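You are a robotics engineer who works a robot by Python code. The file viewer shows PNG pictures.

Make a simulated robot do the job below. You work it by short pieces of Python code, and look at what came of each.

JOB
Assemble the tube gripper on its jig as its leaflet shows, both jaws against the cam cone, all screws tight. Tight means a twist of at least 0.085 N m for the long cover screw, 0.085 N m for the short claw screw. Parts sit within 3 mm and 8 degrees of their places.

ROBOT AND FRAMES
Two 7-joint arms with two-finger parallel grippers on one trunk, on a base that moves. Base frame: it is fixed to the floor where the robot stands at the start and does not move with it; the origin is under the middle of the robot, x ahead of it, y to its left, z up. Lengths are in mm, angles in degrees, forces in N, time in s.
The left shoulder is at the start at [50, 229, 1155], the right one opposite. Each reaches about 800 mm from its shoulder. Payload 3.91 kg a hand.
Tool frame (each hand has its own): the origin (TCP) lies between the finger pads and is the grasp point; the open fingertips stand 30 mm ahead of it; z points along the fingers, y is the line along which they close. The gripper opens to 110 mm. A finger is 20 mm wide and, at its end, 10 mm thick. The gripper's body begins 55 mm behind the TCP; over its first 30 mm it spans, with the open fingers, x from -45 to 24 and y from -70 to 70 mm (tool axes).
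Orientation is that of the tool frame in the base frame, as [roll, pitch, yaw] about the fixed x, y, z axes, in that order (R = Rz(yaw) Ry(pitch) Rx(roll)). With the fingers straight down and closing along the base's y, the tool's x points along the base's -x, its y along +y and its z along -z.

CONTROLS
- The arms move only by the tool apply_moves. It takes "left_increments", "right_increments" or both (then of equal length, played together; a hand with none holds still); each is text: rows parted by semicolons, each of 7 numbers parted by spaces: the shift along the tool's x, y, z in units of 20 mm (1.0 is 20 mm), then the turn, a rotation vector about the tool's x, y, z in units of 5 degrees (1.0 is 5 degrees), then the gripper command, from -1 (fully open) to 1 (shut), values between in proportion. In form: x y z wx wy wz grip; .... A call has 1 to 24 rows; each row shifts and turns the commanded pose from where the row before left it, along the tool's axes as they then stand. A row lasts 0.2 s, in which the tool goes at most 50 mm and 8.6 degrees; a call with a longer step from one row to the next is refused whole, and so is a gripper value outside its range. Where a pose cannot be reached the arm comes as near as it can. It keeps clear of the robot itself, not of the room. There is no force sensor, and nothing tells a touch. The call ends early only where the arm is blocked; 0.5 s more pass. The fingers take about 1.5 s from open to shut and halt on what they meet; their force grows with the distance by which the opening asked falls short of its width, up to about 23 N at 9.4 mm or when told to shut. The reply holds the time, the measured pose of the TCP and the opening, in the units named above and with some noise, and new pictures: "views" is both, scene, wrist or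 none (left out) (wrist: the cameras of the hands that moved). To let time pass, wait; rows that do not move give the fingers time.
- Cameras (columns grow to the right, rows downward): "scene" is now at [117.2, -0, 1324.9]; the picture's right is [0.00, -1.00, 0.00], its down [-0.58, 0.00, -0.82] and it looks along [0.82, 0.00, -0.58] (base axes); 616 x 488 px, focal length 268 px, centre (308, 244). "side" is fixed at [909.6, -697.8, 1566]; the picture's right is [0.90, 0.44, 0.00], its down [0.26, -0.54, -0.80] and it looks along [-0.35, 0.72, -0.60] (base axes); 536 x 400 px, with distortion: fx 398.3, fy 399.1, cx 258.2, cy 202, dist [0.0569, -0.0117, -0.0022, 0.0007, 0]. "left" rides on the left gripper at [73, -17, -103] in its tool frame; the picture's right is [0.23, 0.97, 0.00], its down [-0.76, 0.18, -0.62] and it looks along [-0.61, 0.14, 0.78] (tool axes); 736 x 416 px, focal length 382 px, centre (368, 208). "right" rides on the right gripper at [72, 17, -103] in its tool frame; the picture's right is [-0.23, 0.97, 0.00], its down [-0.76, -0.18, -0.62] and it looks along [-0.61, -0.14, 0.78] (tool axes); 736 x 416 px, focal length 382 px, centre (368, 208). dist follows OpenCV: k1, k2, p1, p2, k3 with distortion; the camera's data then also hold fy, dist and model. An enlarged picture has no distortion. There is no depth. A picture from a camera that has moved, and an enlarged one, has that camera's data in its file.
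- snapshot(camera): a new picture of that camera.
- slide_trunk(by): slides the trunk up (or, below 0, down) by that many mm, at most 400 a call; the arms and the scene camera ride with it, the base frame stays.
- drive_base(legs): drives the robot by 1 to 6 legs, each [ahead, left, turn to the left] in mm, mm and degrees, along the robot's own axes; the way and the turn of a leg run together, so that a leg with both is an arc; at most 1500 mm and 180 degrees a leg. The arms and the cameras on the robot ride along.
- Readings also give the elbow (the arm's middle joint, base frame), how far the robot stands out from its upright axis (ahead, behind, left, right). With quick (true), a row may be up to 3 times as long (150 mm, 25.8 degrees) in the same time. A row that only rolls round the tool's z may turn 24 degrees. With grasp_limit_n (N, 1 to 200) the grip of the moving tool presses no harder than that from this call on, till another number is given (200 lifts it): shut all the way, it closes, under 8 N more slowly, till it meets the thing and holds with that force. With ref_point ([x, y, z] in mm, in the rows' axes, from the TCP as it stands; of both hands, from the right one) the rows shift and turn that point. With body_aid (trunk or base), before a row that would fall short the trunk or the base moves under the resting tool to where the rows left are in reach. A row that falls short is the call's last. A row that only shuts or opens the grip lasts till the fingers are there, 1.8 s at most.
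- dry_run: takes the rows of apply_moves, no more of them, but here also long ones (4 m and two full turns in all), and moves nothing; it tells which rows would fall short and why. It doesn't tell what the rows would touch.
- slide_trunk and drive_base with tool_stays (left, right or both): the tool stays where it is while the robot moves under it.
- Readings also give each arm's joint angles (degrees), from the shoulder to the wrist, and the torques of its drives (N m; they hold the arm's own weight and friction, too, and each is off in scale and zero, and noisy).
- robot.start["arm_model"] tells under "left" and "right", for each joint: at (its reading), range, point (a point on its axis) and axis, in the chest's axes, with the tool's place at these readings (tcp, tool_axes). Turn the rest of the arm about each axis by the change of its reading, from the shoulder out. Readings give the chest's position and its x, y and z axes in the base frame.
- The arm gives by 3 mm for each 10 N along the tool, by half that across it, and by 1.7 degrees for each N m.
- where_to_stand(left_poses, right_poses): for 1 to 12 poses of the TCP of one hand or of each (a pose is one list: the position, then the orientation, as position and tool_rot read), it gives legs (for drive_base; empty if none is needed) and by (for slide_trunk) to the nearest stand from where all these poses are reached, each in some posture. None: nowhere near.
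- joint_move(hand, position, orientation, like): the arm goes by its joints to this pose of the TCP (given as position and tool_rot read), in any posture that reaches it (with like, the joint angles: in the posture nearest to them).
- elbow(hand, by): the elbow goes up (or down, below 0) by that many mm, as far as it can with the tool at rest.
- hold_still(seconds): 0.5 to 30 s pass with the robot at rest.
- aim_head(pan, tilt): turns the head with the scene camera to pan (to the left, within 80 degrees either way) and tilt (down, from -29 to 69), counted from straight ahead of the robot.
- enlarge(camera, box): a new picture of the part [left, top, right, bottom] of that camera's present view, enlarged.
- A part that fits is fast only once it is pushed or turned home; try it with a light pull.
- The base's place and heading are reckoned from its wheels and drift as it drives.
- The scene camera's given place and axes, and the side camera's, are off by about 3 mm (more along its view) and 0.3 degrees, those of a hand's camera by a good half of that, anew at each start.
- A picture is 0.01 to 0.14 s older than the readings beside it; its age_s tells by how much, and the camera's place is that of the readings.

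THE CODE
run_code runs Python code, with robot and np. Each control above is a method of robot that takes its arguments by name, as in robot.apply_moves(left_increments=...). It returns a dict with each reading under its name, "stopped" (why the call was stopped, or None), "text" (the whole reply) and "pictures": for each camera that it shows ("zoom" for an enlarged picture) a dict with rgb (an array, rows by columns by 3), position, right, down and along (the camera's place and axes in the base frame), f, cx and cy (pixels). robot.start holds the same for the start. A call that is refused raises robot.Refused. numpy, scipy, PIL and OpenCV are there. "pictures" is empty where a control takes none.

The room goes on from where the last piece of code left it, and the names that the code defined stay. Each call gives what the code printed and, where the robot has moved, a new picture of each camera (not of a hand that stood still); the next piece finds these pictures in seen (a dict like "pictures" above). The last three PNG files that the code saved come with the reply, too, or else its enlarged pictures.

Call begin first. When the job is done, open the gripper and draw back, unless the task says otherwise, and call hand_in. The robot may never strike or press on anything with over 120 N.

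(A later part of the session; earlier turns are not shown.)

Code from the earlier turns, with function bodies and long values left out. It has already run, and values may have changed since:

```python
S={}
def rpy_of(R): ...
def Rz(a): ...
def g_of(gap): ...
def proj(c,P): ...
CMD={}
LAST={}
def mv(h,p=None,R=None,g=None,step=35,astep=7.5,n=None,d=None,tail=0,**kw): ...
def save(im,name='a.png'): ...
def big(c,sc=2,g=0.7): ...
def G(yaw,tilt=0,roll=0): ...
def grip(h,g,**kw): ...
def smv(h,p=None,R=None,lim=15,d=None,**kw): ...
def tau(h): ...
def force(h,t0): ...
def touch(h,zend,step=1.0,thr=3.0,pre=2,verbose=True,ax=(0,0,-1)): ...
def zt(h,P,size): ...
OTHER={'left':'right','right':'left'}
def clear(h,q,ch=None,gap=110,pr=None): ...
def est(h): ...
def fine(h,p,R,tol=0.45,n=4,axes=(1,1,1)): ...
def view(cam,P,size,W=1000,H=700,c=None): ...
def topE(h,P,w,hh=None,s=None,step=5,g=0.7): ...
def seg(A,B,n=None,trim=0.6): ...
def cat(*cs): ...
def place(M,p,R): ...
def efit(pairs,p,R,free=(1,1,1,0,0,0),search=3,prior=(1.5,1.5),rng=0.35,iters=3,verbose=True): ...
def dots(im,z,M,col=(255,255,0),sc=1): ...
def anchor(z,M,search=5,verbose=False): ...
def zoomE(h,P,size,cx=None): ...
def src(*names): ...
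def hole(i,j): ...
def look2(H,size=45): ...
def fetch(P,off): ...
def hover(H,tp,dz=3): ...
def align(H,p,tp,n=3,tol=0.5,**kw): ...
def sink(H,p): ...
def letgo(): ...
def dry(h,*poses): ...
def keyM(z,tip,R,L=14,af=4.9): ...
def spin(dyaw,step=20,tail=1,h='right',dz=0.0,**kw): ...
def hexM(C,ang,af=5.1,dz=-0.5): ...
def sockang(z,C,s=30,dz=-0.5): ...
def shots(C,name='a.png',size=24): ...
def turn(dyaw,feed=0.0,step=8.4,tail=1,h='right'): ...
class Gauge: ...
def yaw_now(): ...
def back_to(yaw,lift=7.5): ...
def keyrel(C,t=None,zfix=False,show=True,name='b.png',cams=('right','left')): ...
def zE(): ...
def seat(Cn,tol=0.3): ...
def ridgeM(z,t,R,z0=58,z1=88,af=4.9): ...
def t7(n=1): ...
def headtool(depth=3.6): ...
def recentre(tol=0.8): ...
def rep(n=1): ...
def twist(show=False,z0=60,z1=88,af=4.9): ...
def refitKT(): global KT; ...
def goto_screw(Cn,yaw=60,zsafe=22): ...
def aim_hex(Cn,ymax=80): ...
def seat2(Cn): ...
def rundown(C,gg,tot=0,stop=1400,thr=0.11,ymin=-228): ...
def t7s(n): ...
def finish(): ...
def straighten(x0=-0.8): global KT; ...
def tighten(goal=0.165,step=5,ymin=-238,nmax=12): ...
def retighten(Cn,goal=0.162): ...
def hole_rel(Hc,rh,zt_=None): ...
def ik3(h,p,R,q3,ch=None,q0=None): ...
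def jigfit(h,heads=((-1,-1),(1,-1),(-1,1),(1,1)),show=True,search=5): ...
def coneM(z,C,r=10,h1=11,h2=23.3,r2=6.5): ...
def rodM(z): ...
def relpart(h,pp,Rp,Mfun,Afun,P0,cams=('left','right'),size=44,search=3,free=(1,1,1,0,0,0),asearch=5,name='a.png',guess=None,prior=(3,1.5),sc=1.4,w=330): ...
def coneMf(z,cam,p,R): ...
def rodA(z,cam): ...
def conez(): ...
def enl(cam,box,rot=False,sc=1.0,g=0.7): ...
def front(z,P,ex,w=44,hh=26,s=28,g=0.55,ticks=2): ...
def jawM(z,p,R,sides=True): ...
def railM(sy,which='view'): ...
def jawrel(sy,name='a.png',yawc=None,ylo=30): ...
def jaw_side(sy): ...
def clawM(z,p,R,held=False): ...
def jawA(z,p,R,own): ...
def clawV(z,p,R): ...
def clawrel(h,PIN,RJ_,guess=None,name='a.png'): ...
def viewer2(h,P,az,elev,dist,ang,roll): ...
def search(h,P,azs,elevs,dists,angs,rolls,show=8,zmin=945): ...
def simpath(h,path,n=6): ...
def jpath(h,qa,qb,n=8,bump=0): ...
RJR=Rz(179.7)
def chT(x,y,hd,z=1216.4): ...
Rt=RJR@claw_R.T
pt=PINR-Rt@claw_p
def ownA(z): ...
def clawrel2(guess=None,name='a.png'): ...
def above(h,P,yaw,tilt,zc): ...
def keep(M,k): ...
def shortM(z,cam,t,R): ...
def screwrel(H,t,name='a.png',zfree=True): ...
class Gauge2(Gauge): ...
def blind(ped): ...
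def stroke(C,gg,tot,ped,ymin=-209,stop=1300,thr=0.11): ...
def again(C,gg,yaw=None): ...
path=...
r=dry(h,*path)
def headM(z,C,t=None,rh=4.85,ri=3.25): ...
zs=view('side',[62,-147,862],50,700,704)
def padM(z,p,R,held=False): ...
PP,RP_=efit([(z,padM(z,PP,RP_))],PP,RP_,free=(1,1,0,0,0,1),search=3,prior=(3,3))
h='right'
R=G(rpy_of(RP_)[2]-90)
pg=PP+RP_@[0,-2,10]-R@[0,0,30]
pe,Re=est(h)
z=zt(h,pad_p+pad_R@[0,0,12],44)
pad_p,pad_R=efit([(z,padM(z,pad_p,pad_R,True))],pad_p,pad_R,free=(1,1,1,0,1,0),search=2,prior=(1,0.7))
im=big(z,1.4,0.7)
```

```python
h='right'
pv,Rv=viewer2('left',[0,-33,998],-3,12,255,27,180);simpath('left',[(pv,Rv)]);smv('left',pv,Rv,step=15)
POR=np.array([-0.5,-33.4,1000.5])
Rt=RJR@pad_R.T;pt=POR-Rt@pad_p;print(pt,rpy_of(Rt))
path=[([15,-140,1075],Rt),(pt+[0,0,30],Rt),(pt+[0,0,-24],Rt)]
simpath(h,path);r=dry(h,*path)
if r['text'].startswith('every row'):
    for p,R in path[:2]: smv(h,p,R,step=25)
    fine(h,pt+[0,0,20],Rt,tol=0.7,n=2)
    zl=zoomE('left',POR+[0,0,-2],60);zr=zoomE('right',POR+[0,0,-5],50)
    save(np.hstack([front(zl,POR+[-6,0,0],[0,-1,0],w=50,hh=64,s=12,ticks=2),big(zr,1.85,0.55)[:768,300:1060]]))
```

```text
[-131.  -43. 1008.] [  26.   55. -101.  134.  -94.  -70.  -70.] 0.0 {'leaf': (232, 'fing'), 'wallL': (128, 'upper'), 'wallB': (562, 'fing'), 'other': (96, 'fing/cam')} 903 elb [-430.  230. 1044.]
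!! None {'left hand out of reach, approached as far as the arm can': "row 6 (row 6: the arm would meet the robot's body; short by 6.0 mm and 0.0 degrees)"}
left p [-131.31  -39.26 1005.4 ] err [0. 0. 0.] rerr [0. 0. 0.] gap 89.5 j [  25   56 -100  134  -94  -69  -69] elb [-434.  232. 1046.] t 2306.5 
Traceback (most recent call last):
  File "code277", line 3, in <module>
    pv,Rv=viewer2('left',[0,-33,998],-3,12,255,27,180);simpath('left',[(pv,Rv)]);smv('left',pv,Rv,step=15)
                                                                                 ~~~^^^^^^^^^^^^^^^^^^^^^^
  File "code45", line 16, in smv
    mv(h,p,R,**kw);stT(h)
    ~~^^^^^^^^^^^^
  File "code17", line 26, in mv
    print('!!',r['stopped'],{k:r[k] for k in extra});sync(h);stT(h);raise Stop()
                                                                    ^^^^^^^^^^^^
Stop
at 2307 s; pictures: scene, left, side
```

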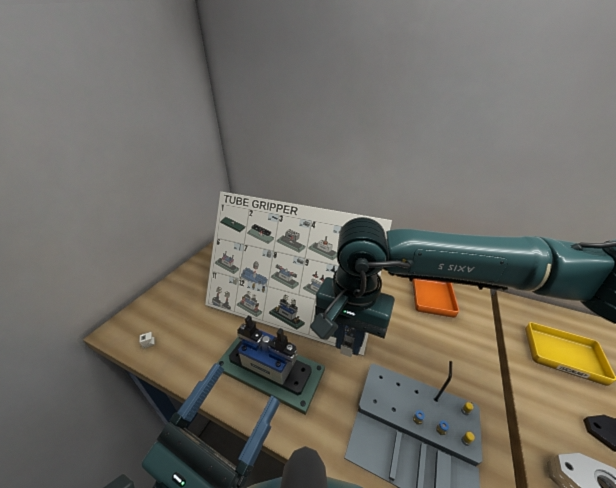

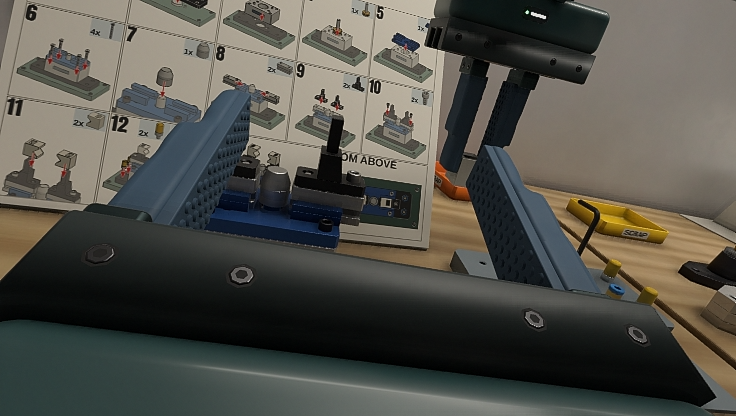

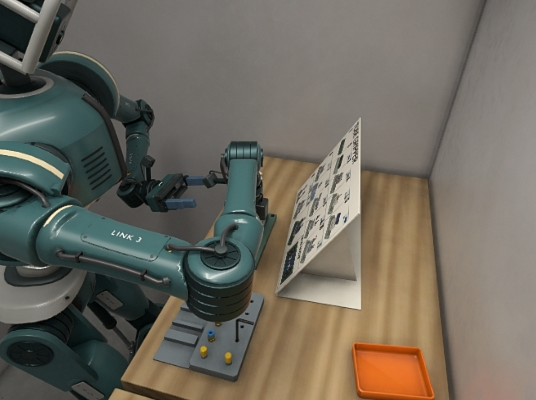

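```python
pv,Rv=viewer2('left',[0,-33,998],-7,12,250,27,180);smv('left',pv,Rv,step=15)
h='right'
POR=np.array([-0.5,-33.4,1000.5])
Rt=RJR@pad_R.T;pt=POR-Rt@pad_p;print(pt,rpy_of(Rt))
path=[([25,-140,1075],Rt),(pt+[0,0,30],Rt),(pt+[0,0,-24],Rt)]
simpath(h,path);r=dry(h,*path)
if r['text'].startswith('every row'):
    for p,R in path[:2]: smv(h,p,R,step=25)
    fine(h,pt+[0,0,20],Rt,tol=0.7,n=2)
    zl=zoomE('left',POR+[0,0,-2],60);zr=zoomE('right',POR+[0,0,-5],50)
    save(np.hstack([front(zl,POR+[-6,0,0],[0,-1,0],w=50,hh=64,s=12,ticks=2),big(zr,1.85,0.55)[:768,300:1060]]))
```

```text
left p [-127.21  -32.91 1006.3 ] err [-0.52  1.77 -0.25] rerr [ 0.05 -0.21 -0.14] gap 89.5 j [  28   59 -100  133  -96  -65  -63] elb [-438.  243. 1061.] t 2307.2 
[  -0.32  -31.99 1041.1 ] [179.96   0.5  -90.15]
[  25 -140 1075] [  91.   27.  -82.  111.  -87.   97. -161.] 0.0 {'leaf': (117, 'fing'), 'wallL': (524, 'back'), 'wallB': (309, 'upper'), 'other': (113, 'cam/fing')} 979 elb [ 103. -429. 1226.]
[  -0.  -32. 1071.] [  91.    7.  -84.   91.  -89.   95. -160.] 0.0 {'leaf': (149, 'fing'), 'wallL': (423, 'back'), 'wallB': (310, 'upper'), 'other': (79, 'fing/fing')} 1038 elb [  80. -322. 1229.]
[  -0.  -32. 1017.] [  86.    7.  -88.   91.  -94.   91. -161.] 0.0 {'leaf': (135, 'fing'), 'wallL': (423, 'back'), 'wallB': (331, 'upper'), 'other': (71, 'body/fing')} 984 elb [  80. -323. 1202.]
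every row is in reach
right p [  24.88 -138.89 1076.  ] err [-0.12  1.11  1.  ] rerr [ 0.    0.16 -0.3 ] gap 19.6 j [  90   27  -82  110  -87   97 -161] elb [ 104. -426. 1225.] t 2310.2 
right p [  -1.42  -29.89 1070.6 ] err [-1.11  2.09 -0.5 ] rerr [-0.2   0.06 -0.11] gap 19.6 j [  91    6  -84   90  -89   96 -160] elb [  79. -319. 1229.] t 2311.7 
fine right err [ 0.21 -0.39 -0.33] [-0.08 -0.31  0.44]
at 2313 s; pictures: scene, right, left, side, a.png
```

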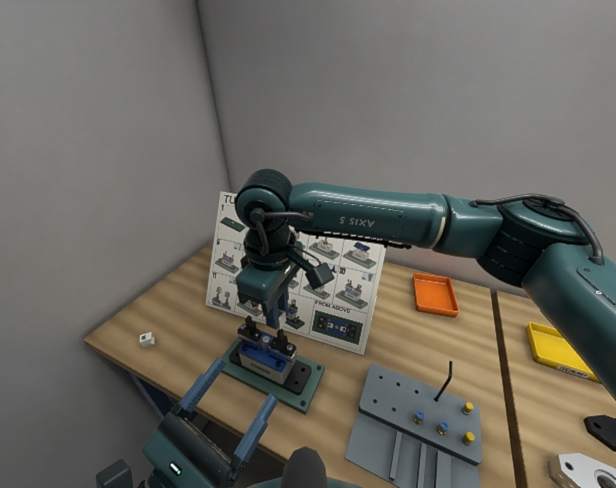

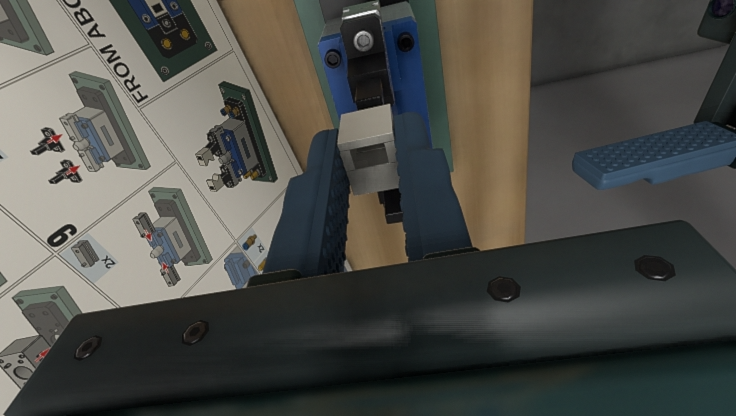

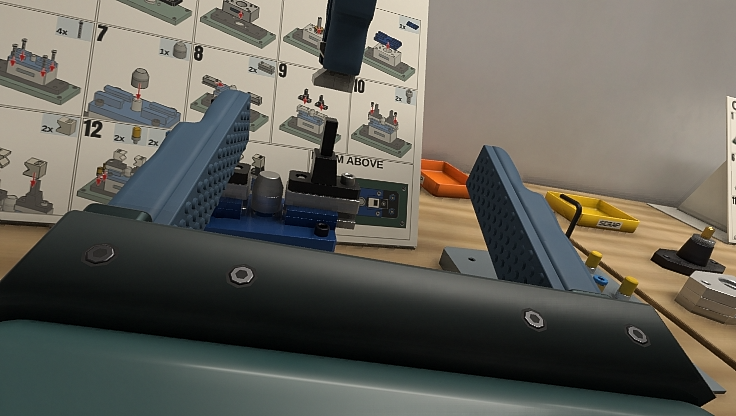

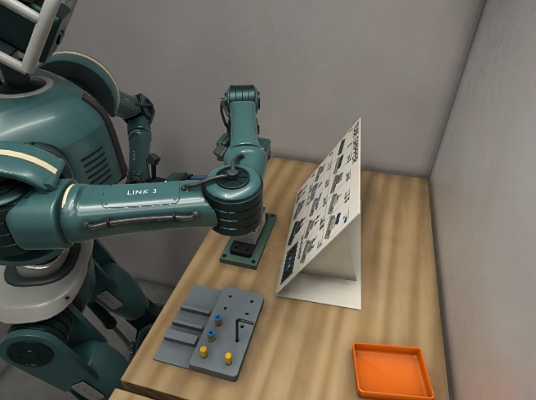

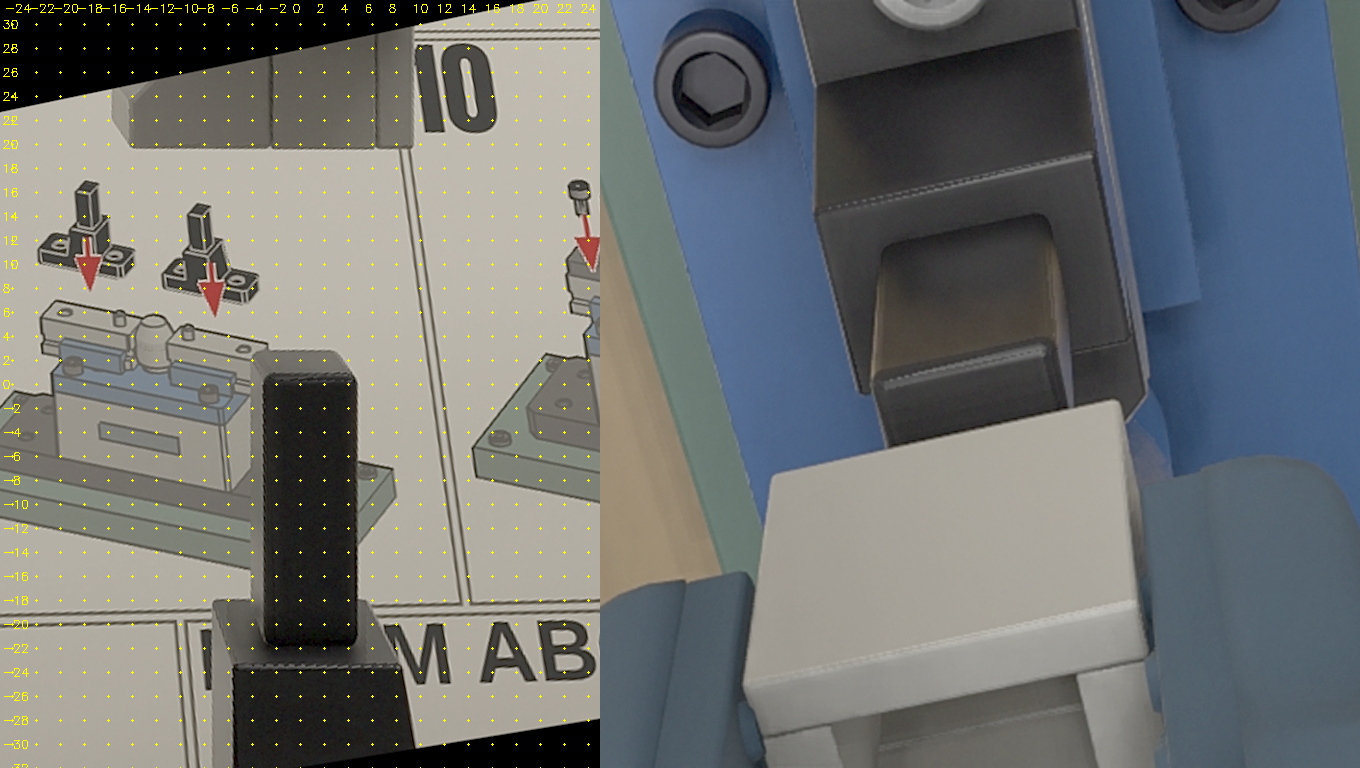

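```python
def postA(z,p,R,own):
    "post frame: origin at the centre of its top, y outward"
    c=(z['position']-p)@R;s=np.sign(c[0])
    if own:
        L=[seg([-9.3,7.0,-23.4],[9.3,7.0,-23.4]),seg([-s*9.9,6.5,-23.4],[-s*9.9,-3,-23.4]),seg([-s*5.85,3.7,-21],[-s*5.85,3.7,-9]),seg([-s*9.9,7.2,-24],[-s*9.9,10,-40]),seg([-9.3,10.2,-41],[9.3,10.2,-41]),seg([s*9.7,7.2,-24],[s*9.7,10,-40]),seg([s*5.75,-3.6,-22],[s*5.75,-3.6,-19])][:6]
    else:
        k=np.sign(c[1])
        L=[seg([s*5.8,-k*3.85,-21],[s*5.8,-k*3.85,-4]),seg([s*5.9,k*3.75,-21],[s*5.9,k*3.75,-4]),seg([-s*5.7,k*3.85,-19],[-s*5.7,k*3.85,-4]),seg([s*9.9,-6.5,-23.4],[s*9.9,6.5,-23.4])]
    return place(cat(*L),p,R)
def padV(z,p,R):
    c=(z['position']-p)@R;s=np.sign(c[0])
    L=[seg([s*10,-15,0],[s*10,7,0]),seg([s*10,4.3,0.5],[s*10,4.3,7]),seg([s*10,-4.4,0.5],[s*10,-4.4,7]),seg([s*10,7.5,0.5],[s*10,7.5,7])]
    return place(cat(*L),p,R)
def padrel(h,PO,RJ_,guess=None,name='a.png'):
    p,R=relpart(h,pad_p,pad_R,lambda z,cam,p,R: place(padM(z,p,R,True),p,R) if cam==h else padV(z,p,R),lambda z,cam: postA(z,PO,RJ_,cam==h),PO+[0,0,-7],cams=(h,OTHER[h]),size=56,guess=guess,name=name,sc=1.6,w=380,asearch=2.5,search=2)
    print('pad-post (T axes)',np.round(p-PO,2));return p,R
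POR=np.array([-0.5,-34.4,1001.2])
mv(h,d=[0,-0.4,-15],step=6,tail=1)
p,R=padrel(h,POR,RJR)
```

```text
part [  -0.17  -36.35 1005.41] [   0.2    0.1 -179.9] q 0.55 | est [  -0.2  -35.1 1005.8]  right shift [ 0.3 -0.5 -2.1] q 0.55 left shift [ 3.4 -0.6 -1.2] q 0.71
pad-post (T axes) [ 0.33 -1.95  4.21]
at 2314 s; pictures: scene, right, side, a.png
```

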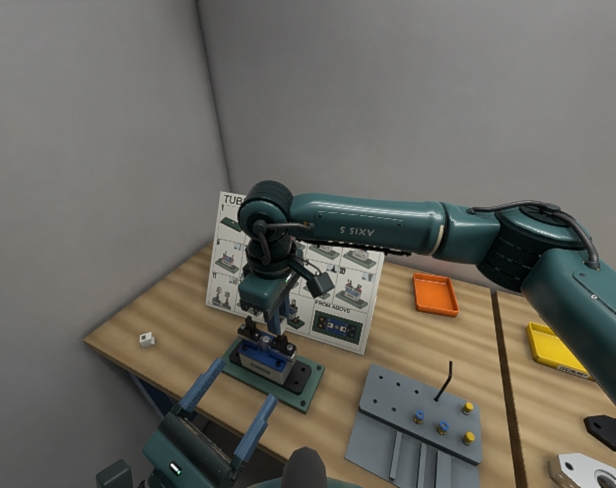

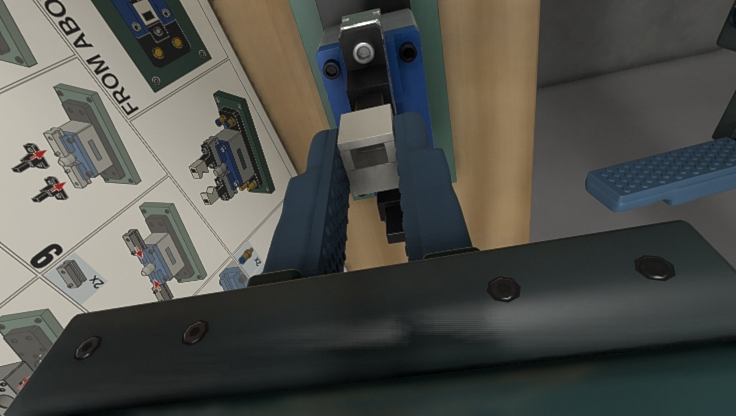

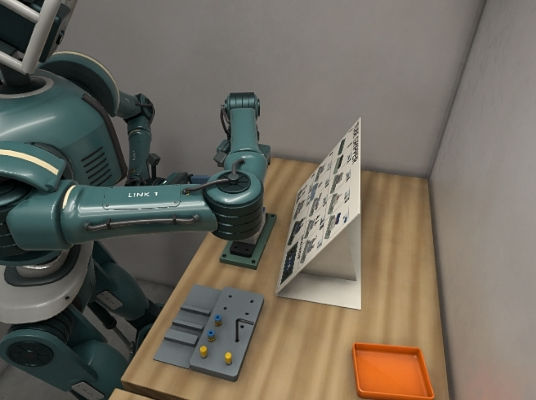

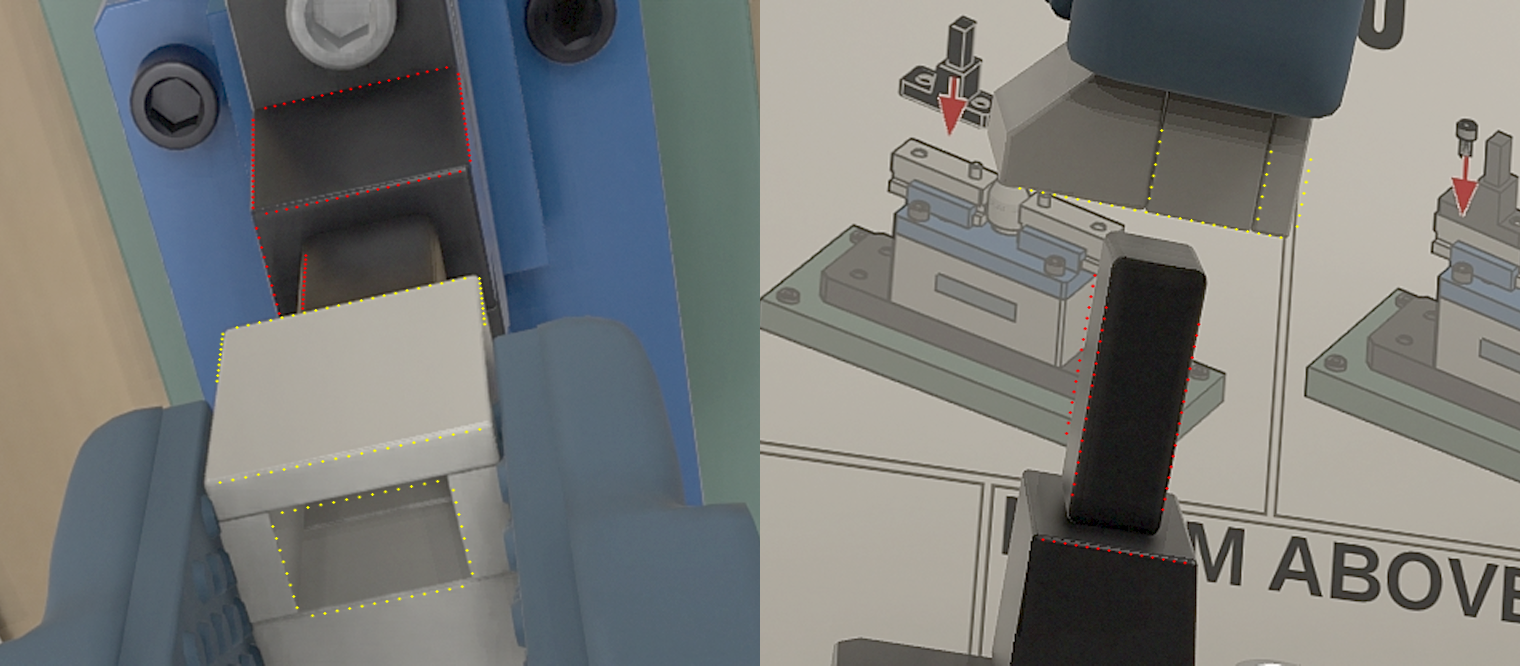

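```python
def split(h,p,R,name='a.png',sc=1.6,w=380,P0=None):
    (zo,Mo),(zv,Mv)=LAST['prs']
    for k in range(2):
        p,_=efit([(zv,Mv)],p,R,free=(0,1,1,0,0,0),search=1.0 if k==0 else 0,prior=(3,1),verbose=False);qv=LAST['q']
        po,_=efit([(zo,Mo)],p,R,free=(1,1,0,0,0,0),search=1.0,prior=(3,1),verbose=False);qo=LAST['q']
        d=po-zo['position'];p=np.array([po[0]+(p[1]-po[1])*0,p[1],p[2]])
    return p,po,qv,qo
def padrel(h,PO,RJ_,guess=None,name='a.png'):
    pe,Re=est(h);p=pe+Re@pad_p if guess is None else np.array(guess,float);R=Re@pad_R;prs=[];As=[];txt=''
    for cam in (h,OTHER[h]):
        z=zoomE(cam,PO+[0,0,-7],56);A=postA(z,PO,RJ_,cam==h);z=anchor(z,A,search=2.5);txt+=' %s q %.2f'%(np.round(z['shift'],1),z['q'])
        M=place(padM(z,p,R,True),p,R) if cam==h else padV(z,p,R);prs.append((z,((M[0]-p)@R,M[1]@R)));As.append(A)
    LAST['prs']=prs;p,_=efit(prs,p,R,search=2,prior=(3,1),verbose=False);p,po,qv,qo=split(h,p,R);ims=[]
    for (z,M),A,pp in zip(prs,As,(po,p)):
        im=big(z,1.6,0.55);dots(im,z,place(M,pp,R),sc=1.6);dots(im,z,A,(255,0,0),sc=1.6);u=int(np.clip(proj(z,PO)[0]*1.6,380,790));ims.append(im[:,u-380:u+380])
    save(np.hstack(ims),name);print('pad-post',np.round(p-PO,2),'own y %.2f'%(po[1]-PO[1]),'q %.2f %.2f'%(qo,qv),txt);return p
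e=np.array([-0.2,1.4,-2.0]);mv(h,d=e,tail=1)
p=padrel(h,POR,RJR,guess=p+e+[0,0.4,0])
```

```text
pad-post [-0.74  0.3   3.42] own y -0.09 q 0.51 0.71  [ 0.3 -0.6 -2.6] q 0.65 [ 3.2 -0.6 -1.1] q 0.79
at 2315 s; pictures: scene, side, a.png
```

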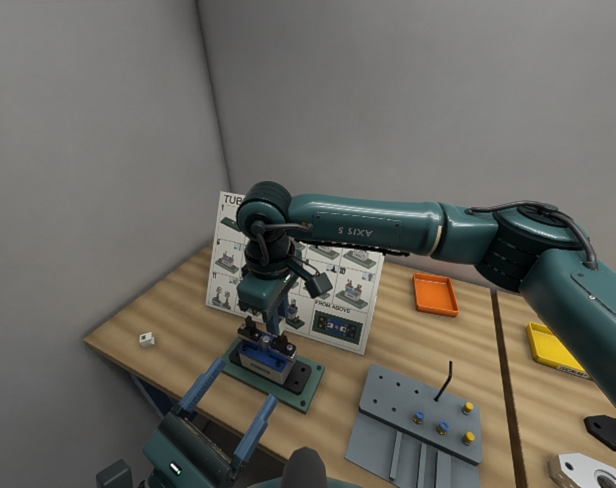

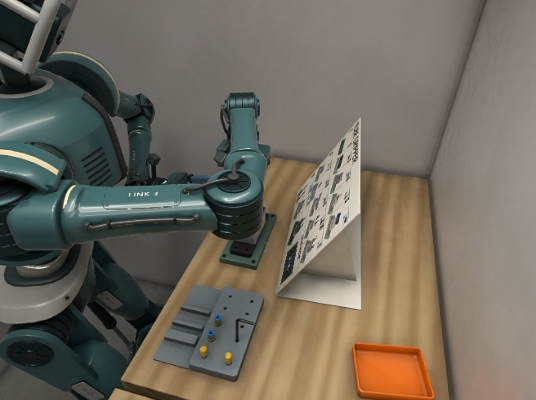

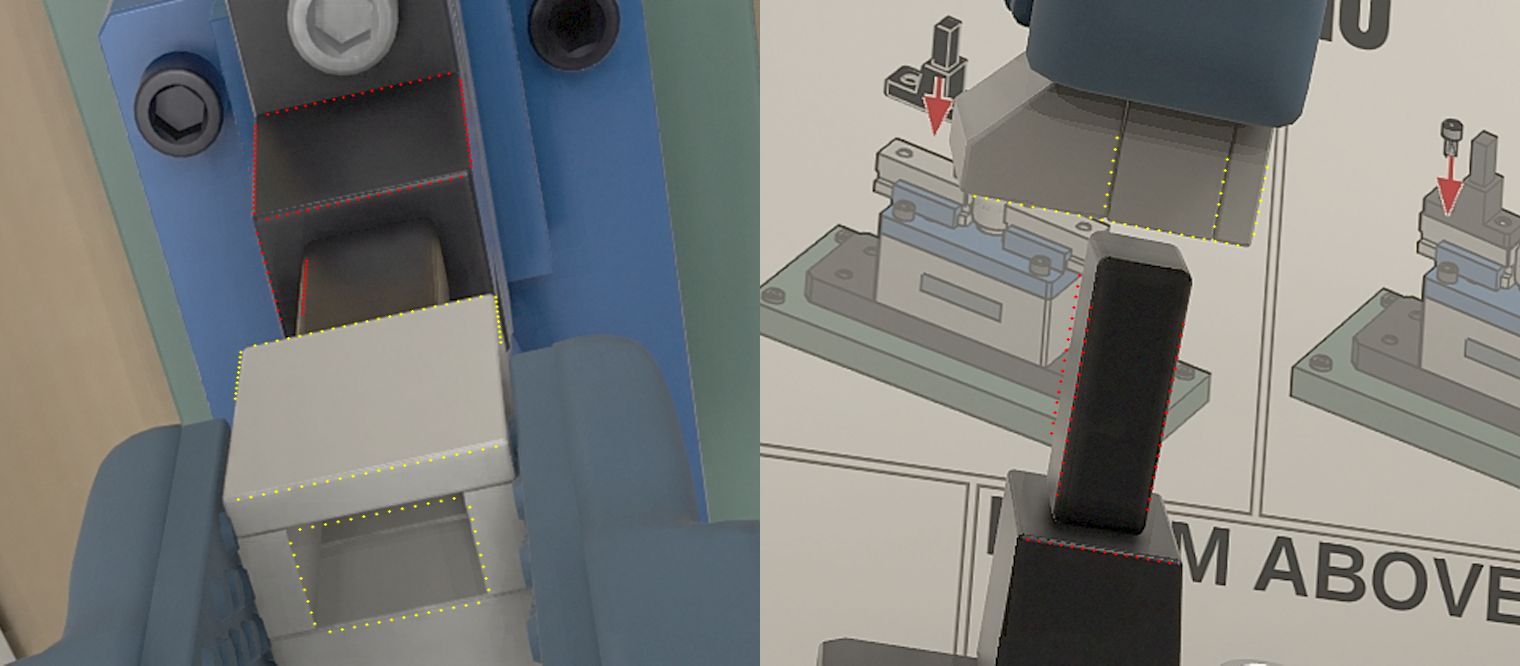

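```python
h='right'
e=np.array([0.6,-0.25,-1.6]);mv(h,d=e,tail=1);p=padrel(h,POR,RJR,guess=p+e)
for i in range(2):
    e=(POR-p)*[1,1,0]
    if np.abs(e).max()<0.33: break
    mv(h,d=e*0.8,tail=1);p=padrel(h,POR,RJR,guess=p+e*0.8)
z0=zE();hit=touch(h,p[2]-POR[2]+5,step=0.8,thr=3.0);print('pad bottom vs post top',p[2]-POR[2]+zE()-z0)
p_=p.copy();p=padrel(h,POR,RJR,guess=p+[0,0,zE()-z0],name='b.png')
```

```text
pad-post [ 0.7  -0.16  1.31] own y -0.57 q 0.53 0.71  [-0.1 -0.4 -2. ] q 0.68 [ 3.3 -0.6 -1.1] q 0.76
pad-post [ 0.65 -0.16  1.3 ] own y -0.64 q 0.50 0.69  [-0.1 -0.3 -1.9] q 0.61 [ 3.  -0.5 -1.1] q 0.76
pad-post [-0.66  0.3   0.64] own y 0.20 q 0.48 0.53  [-0.1 -0.  -2.1] q 0.68 [ 3.7 -0.7 -1.2] q 0.76
touch True cmd [  -0.43  -33.81 1040.33] fk [  -1.53  -32.69 1042.17] F [ 1.  -0.2  3.9]
pad bottom vs post top -0.948368820450014
pad-post [-1.5   0.15 -0.49] own y -0.25 q 0.50 0.76  [ 0.3 -0.2 -2.2] q 0.75 [ 3.7 -0.6 -1.3] q 0.74
at 2318 s; pictures: scene, right, side, a.png, b.png
```

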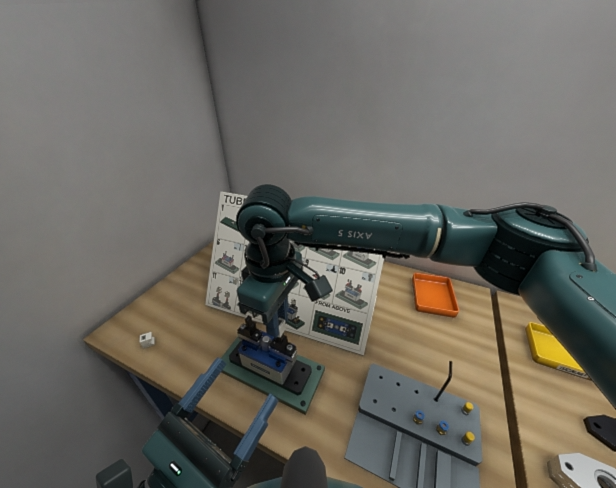

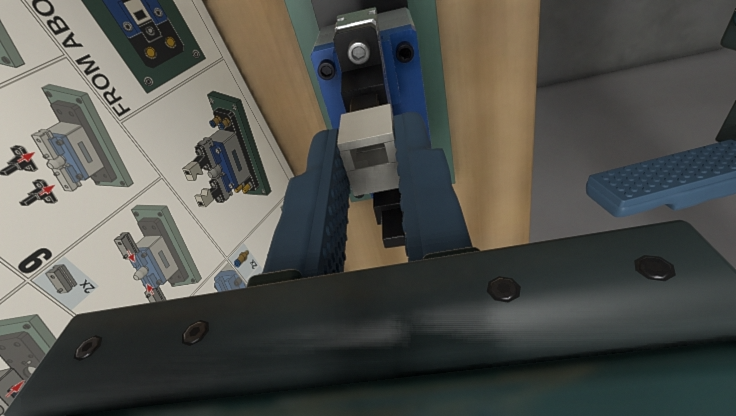

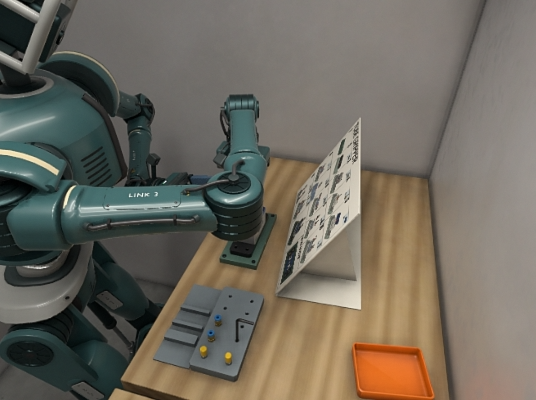

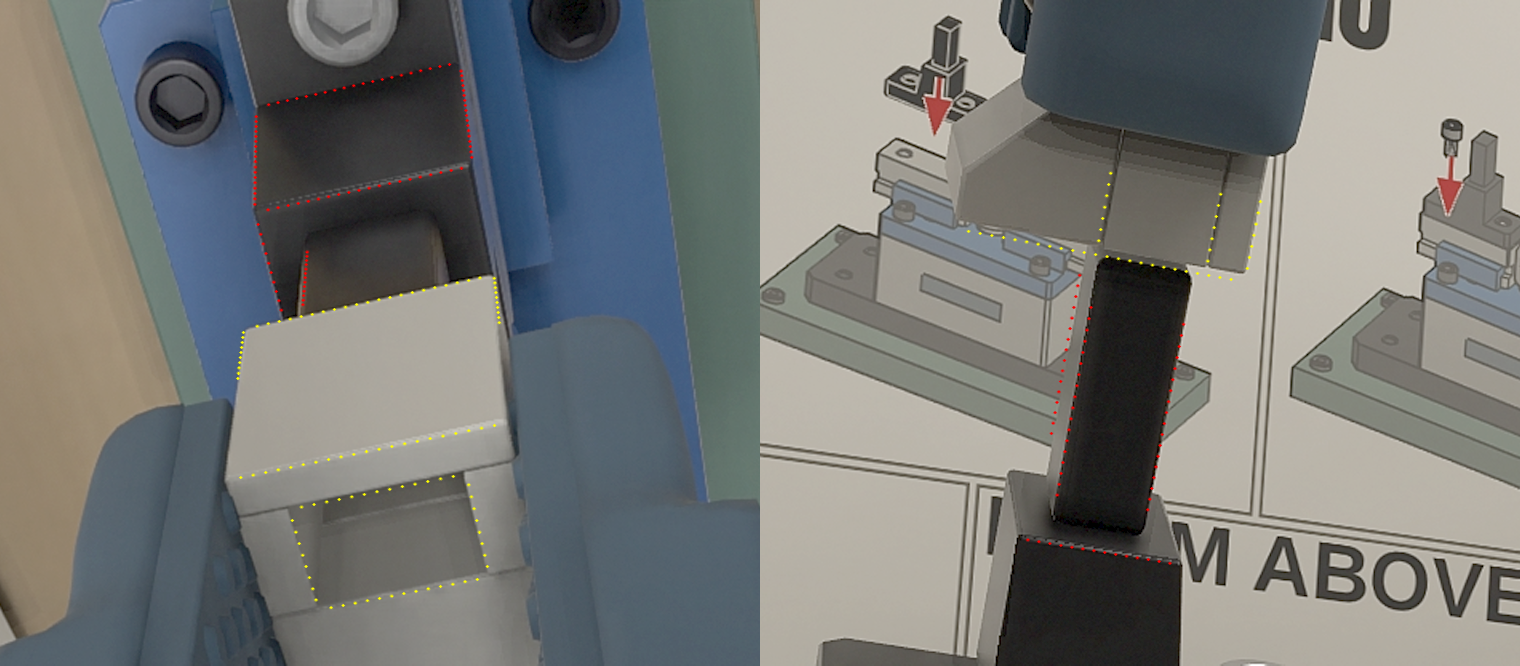

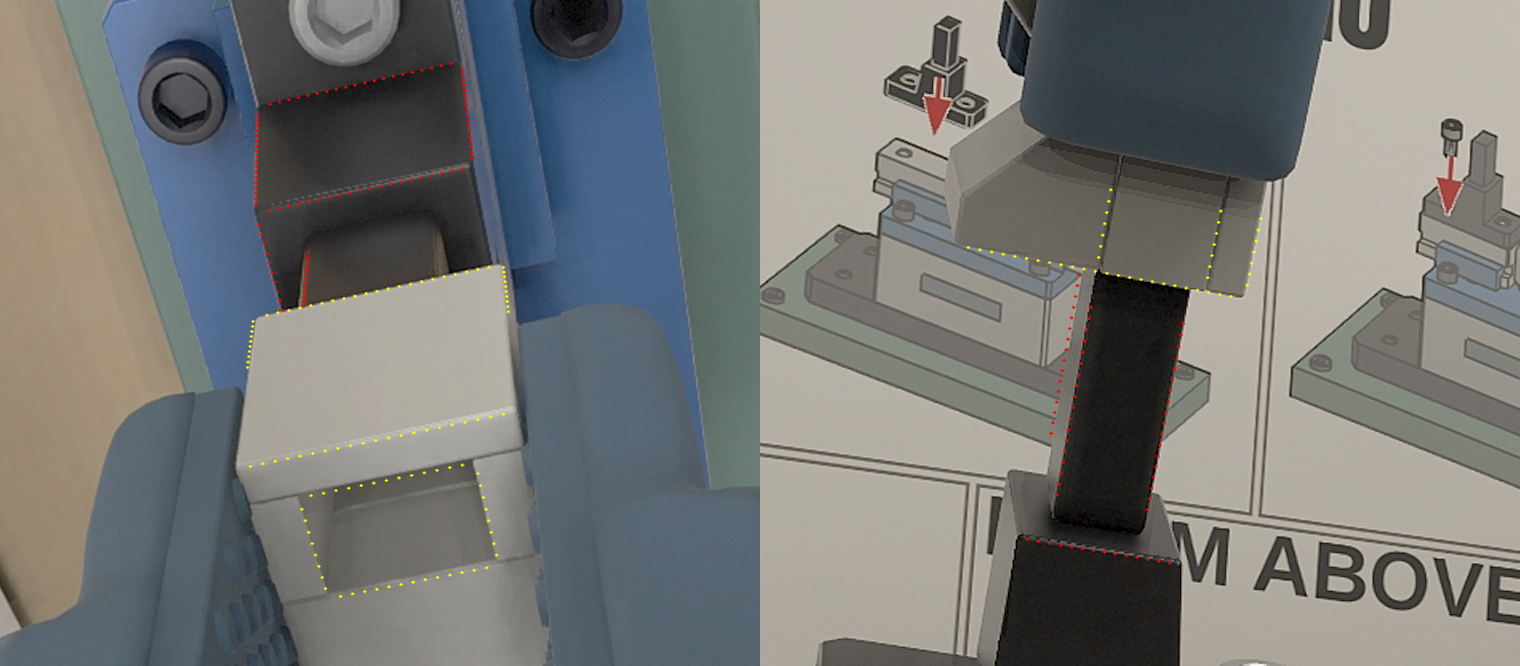

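```python
h='right'
mv(h,d=[0.3,0,0.5],tail=1)
for i in range(5):
    p=padrel(h,POR,RJR,guess=p,name='b.png')
    e=(POR-p)*[1,1,0]
    if np.abs(e).max()<0.3: break
    mv(h,d=np.clip(e*0.7,-0.5,0.5),tail=1)
z0=zE();hit=touch(h,4,step=0.8,thr=3.0);print('pad bottom vs post top',p[2]-POR[2]+zE()-z0)
p=padrel(h,POR,RJR,guess=p+[0,0,zE()-z0],name='b.png')
```

```text
pad-post [-1.34  0.15 -0.58] own y -0.13 q 0.52 0.62  [-0.1 -0.6 -2. ] q 0.61 [ 3.6 -0.7 -1.4] q 0.76
pad-post [-1.24  0.27 -0.52] own y -0.07 q 0.52 0.60  [-0.1 -0.6 -1.9] q 0.66 [ 3.1 -0.6 -1.2] q 0.76
pad-post [-0.91  0.26 -0.57] own y -0.24 q 0.52 0.80  [-0.4 -0.3 -2.9] q 0.65 [ 1.7 -0.3 -1.1] q 0.73
pad-post [ 0.84 -0.37 -1.24] own y -0.70 q 0.48 0.58  [-0.3 -0.2 -2. ] q 0.72 [ 3.5 -0.5 -1.2] q 0.82
pad-post [ 0.3   0.27 -1.24] own y -0.08 q 0.49 0.60  [-0.1 -0.  -1.6] q 0.75 [ 3.4 -0.5 -1.1] q 0.76
touch False cmd [   0.87  -34.03 1036.83] fk [  -0.89  -32.22 1037.92] F [ 2.4  1.7 -0.3  0.6  1.1]
pad bottom vs post top -4.289614498685296
pad-post [-0.27 -0.06 -4.41] own y -0.53 q 0.31 0.60  [-0.4 -1.1 -1.1] q 0.64 [ 4.2 -1.1 -1.4] q 0.92
at 2322 s; pictures: scene, right, side, b.png
```

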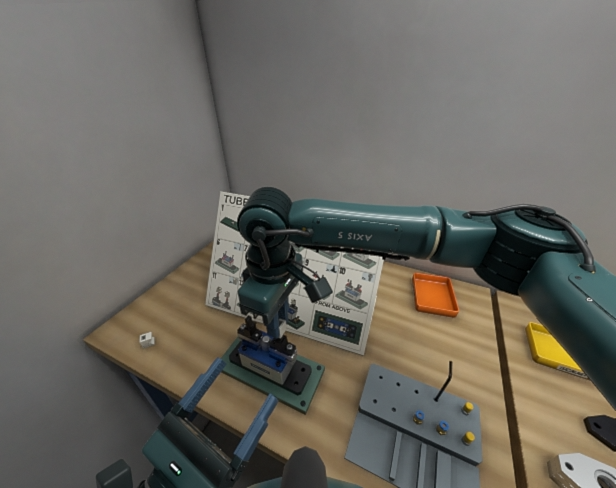

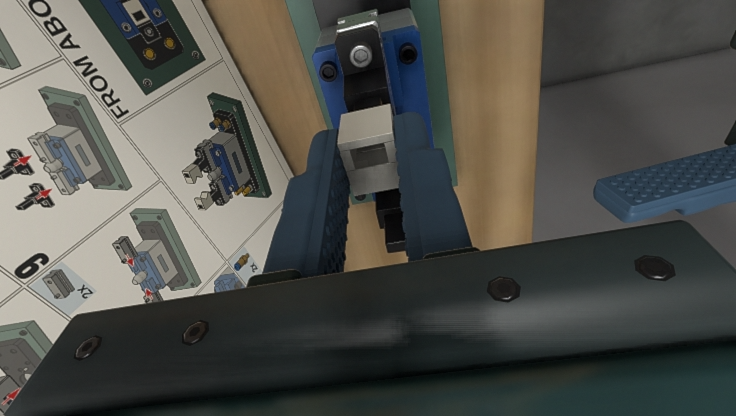

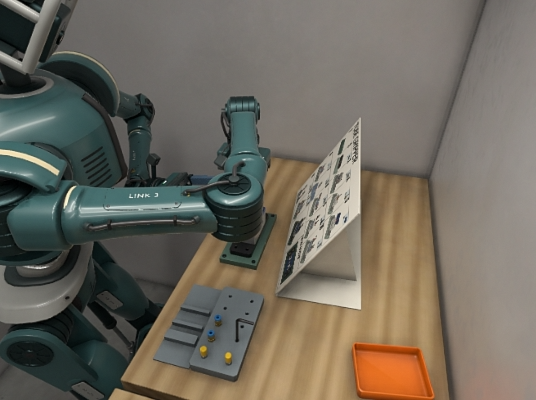

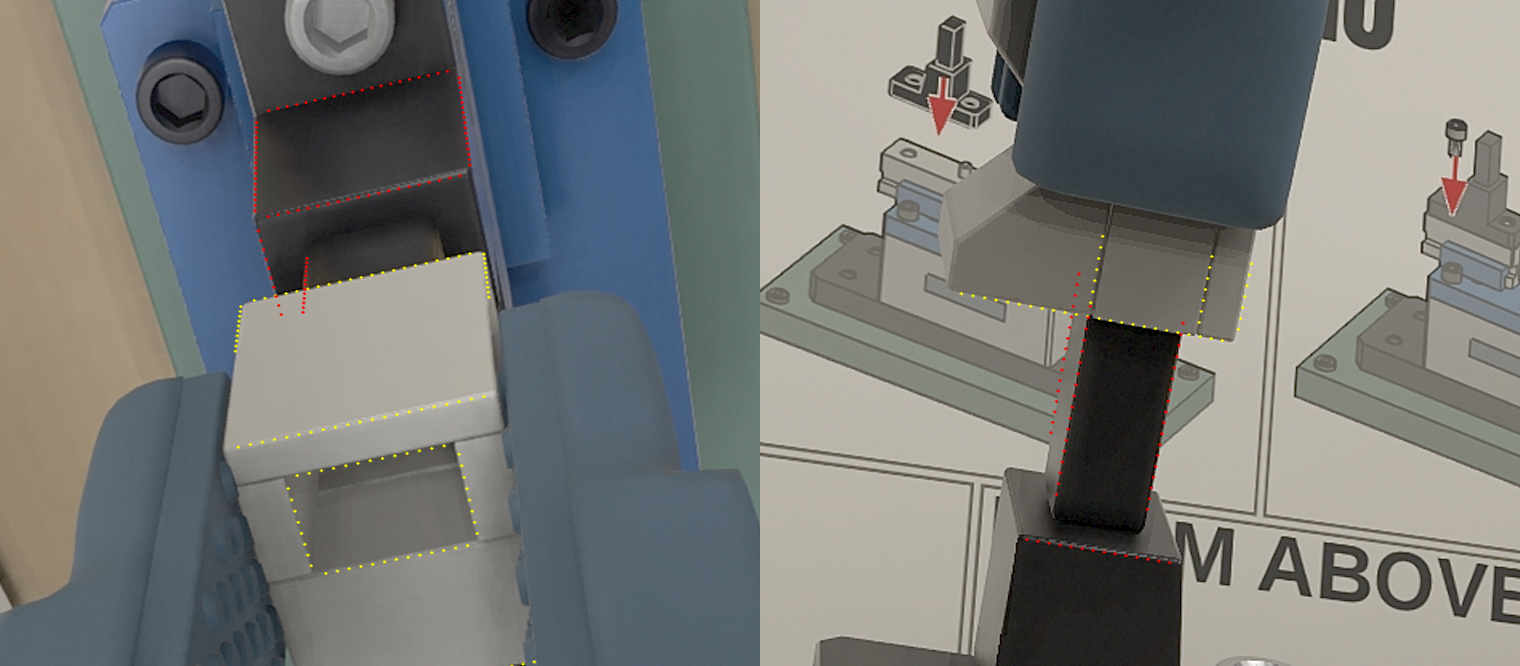

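```python
h='right'
z0=zE();d0=p[2]-POR[2];t0=tau(h);out=[]
for i in range(24):
    mv(h,d=[0,0,-1.5 if i<9 else -0.8]);f=force(h,t0);dep=d0+zE()-z0;out.append((round(dep,1),np.round(f,1).tolist()))
    if f[2]>9: break
for o in out: print(o)
save(big(view('left',[0,-33,985],50,1100,700),1,0.55))
```

```text
(np.float64(-5.8), [0.3, -0.9, 0.5])
(np.float64(-7.3), [-0.0, -0.2, 0.0])
(np.float64(-9.2), [-0.2, -0.7, -0.0])
(np.float64(-10.8), [-0.4, -0.8, -0.4])
(np.float64(-11.9), [-0.0, 0.2, -0.5])
(np.float64(-13.1), [-0.5, -0.4, 0.1])
(np.float64(-15.6), [-0.4, -0.2, -0.9])
(np.float64(-16.2), [-0.8, -1.0, 0.0])
(np.float64(-17.9), [-0.5, -1.2, 0.4])
(np.float64(-19.5), [-0.2, -1.1, -0.5])
(np.float64(-20.3), [0.1, -0.9, -0.4])
(np.float64(-20.3), [0.1, 0.1, -1.3])
(np.float64(-21.0), [-0.1, -0.9, 0.0])
(np.float64(-21.7), [-0.0, -1.0, -0.6])
(np.float64(-23.3), [0.5, -0.5, -0.1])
(np.float64(-23.3), [0.3, -1.2, 2.4])
(np.float64(-23.3), [0.3, -1.9, 4.8])
(np.float64(-23.2), [0.1, -0.9, 3.3])
(np.float64(-23.3), [-0.2, 0.2, 6.5])
(np.float64(-23.2), [-0.0, 0.6, 8.4])
(np.float64(-23.4), [0.2, -1.2, 7.9])
(np.float64(-23.2), [0.5, 0.2, 10.2])
at 2332 s; pictures: scene, right, side, a.png
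```

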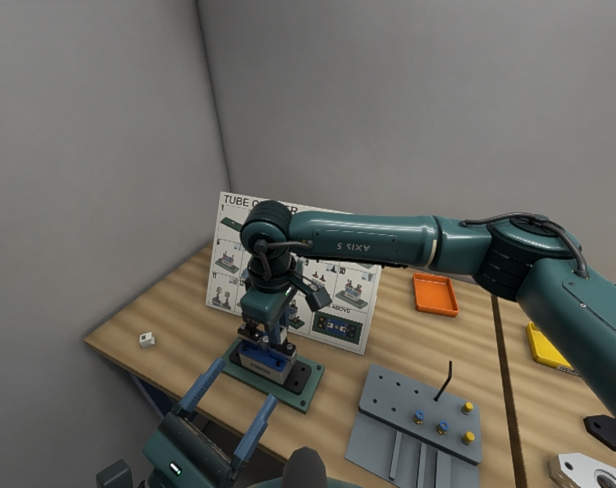

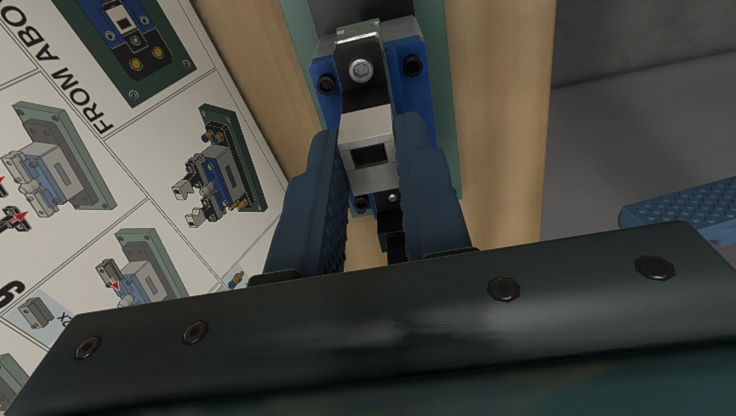

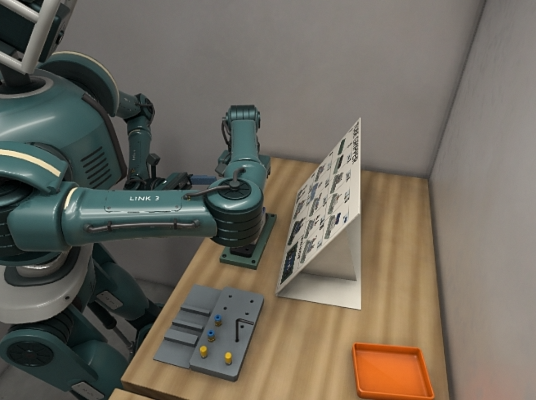

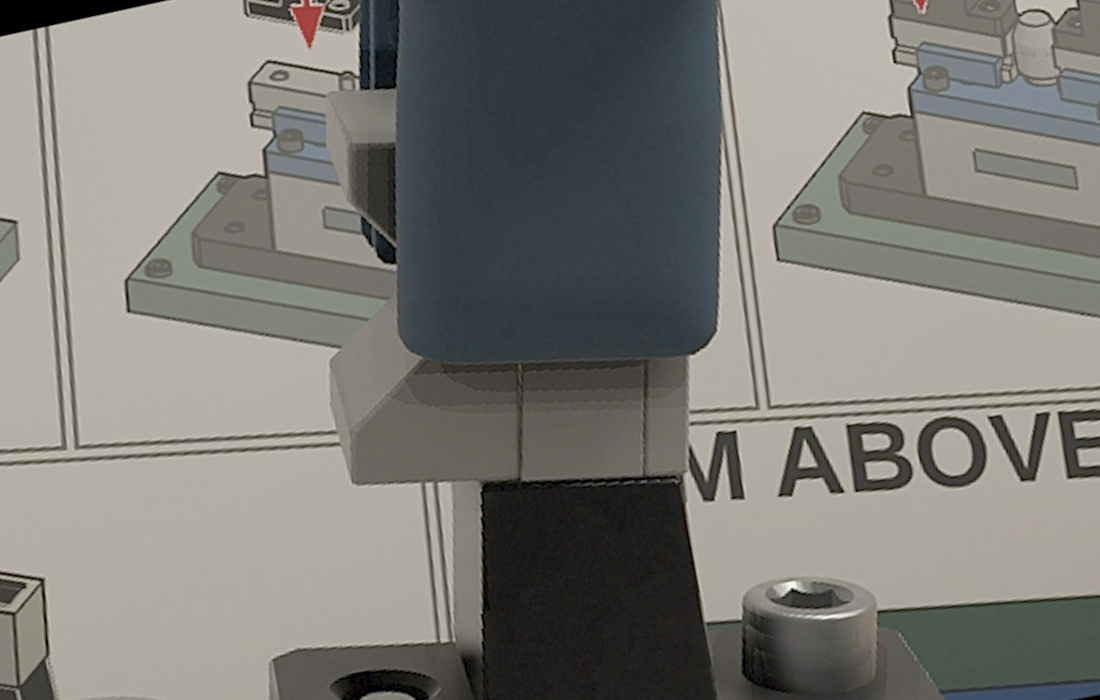

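```python
h='right';out=[]
for i in range(10):
    mv(h,d=[0,0,0.8]);f=force(h,t0);dep=d0+zE()-z0;out.append((round(dep,1),np.round(f,1).tolist()))
    if f[2]<-5: break
for o in out: print(o)
save(big(view('left',[0,-33,985],50,1100,700),1,0.55))
```

```text
(np.float64(-23.2), [0.1, 0.5, 9.7])
(np.float64(-23.2), [0.3, -1.2, 6.8])
(np.float64(-23.2), [0.8, -0.7, 4.4])
(np.float64(-23.3), [0.8, 0.4, 1.5])
(np.float64(-23.3), [0.7, 0.6, -0.3])
(np.float64(-23.3), [0.3, -0.2, 0.9])
(np.float64(-23.3), [0.7, 1.1, -2.3])
(np.float64(-23.3), [0.2, 1.0, -4.6])
(np.float64(-22.9), [-0.4, 0.7, -6.2])
at 2335 s; pictures: scene, side, a.png
```

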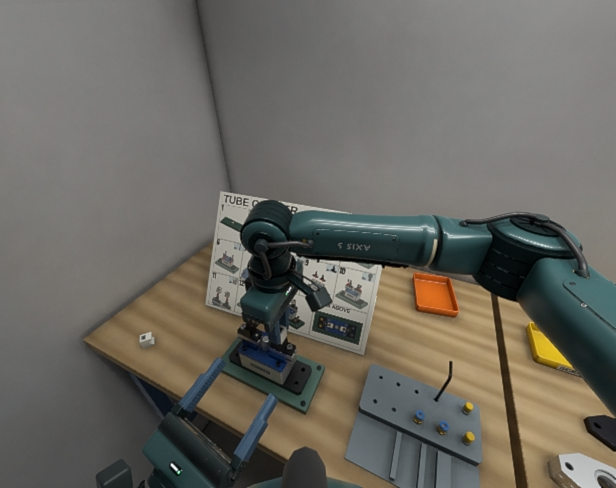

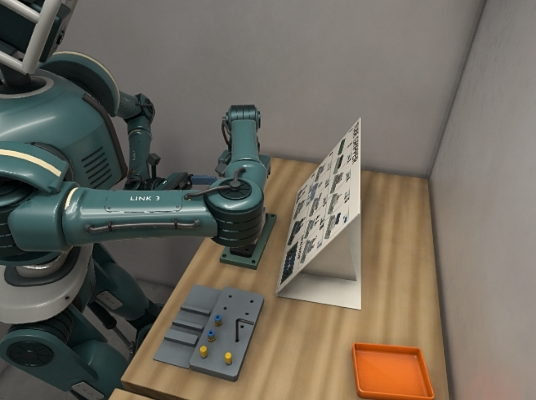

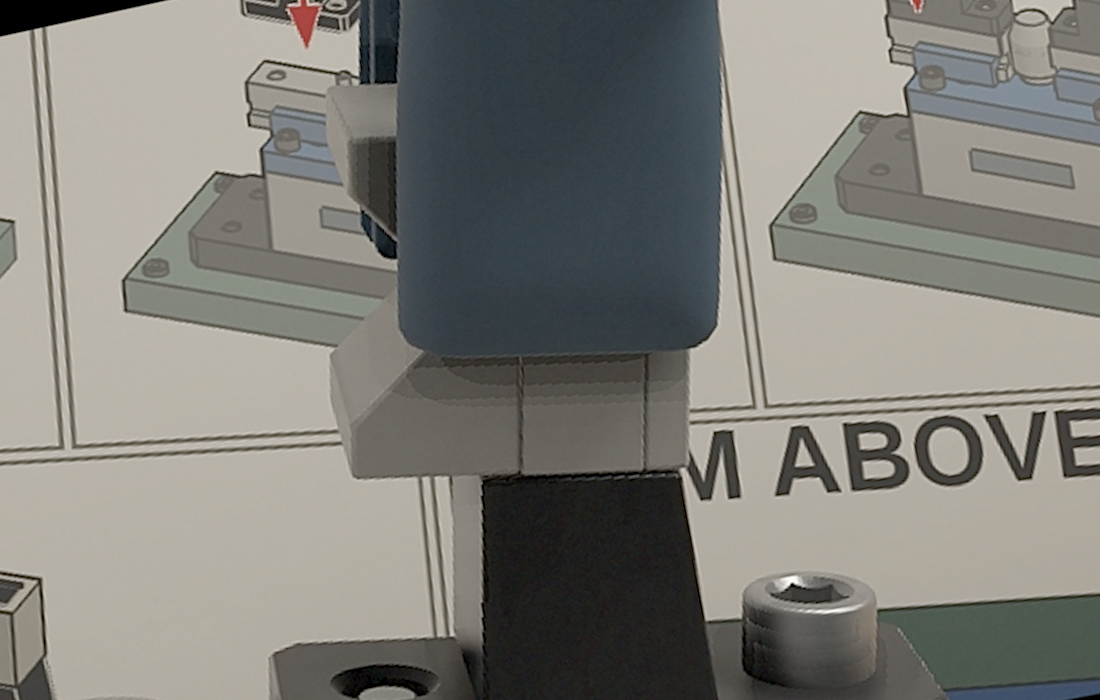

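```python
h='right'
mv(h,d=[0,0,-3.6],step=1.2);print(force(h,t0));mv(h,d=[0,0,1.2])
grip(h,g_of(34));mv(h,d=[0,0,25],step=10);smv(h,d=[0,-10,35],step=20)
save(big(view('left',[0,-25,980],60,1100,700),1,0.55))
smv(h,[10,-170,1075],G(60),step=30);smv(h,[10,-260,1060],G(0),step=30)
```

```text
[ 0.33 -1.43  2.84]
gap 33.7 
right p [   0.92  -41.07 1079.4 ] err [0.05 2.96 1.67] rerr [-0.08 -0.29  0.13] gap 33.7 j [  92    8  -83   93  -88   97 -161] elb [  80. -330. 1231.] t 2339.7 
right p [  11.05 -166.62 1075.5 ] err [1.05 3.38 0.5 ] rerr [ 0.35 -0.2  -0.05] gap 33.7 j [  92   31  -83  117  -85   96 -128] elb [  98. -451. 1230.] t 2341.2 
right p [   8.81 -257.12 1060.6 ] err [-1.19  2.88  0.6 ] rerr [ 0.2  -0.1   0.15] gap 33.7 j [ 91  49 -84 132 -85  95 -72] elb [  81. -547. 1221.] t 2343.2
at 2343 s; pictures: scene, right, side, a.png
```

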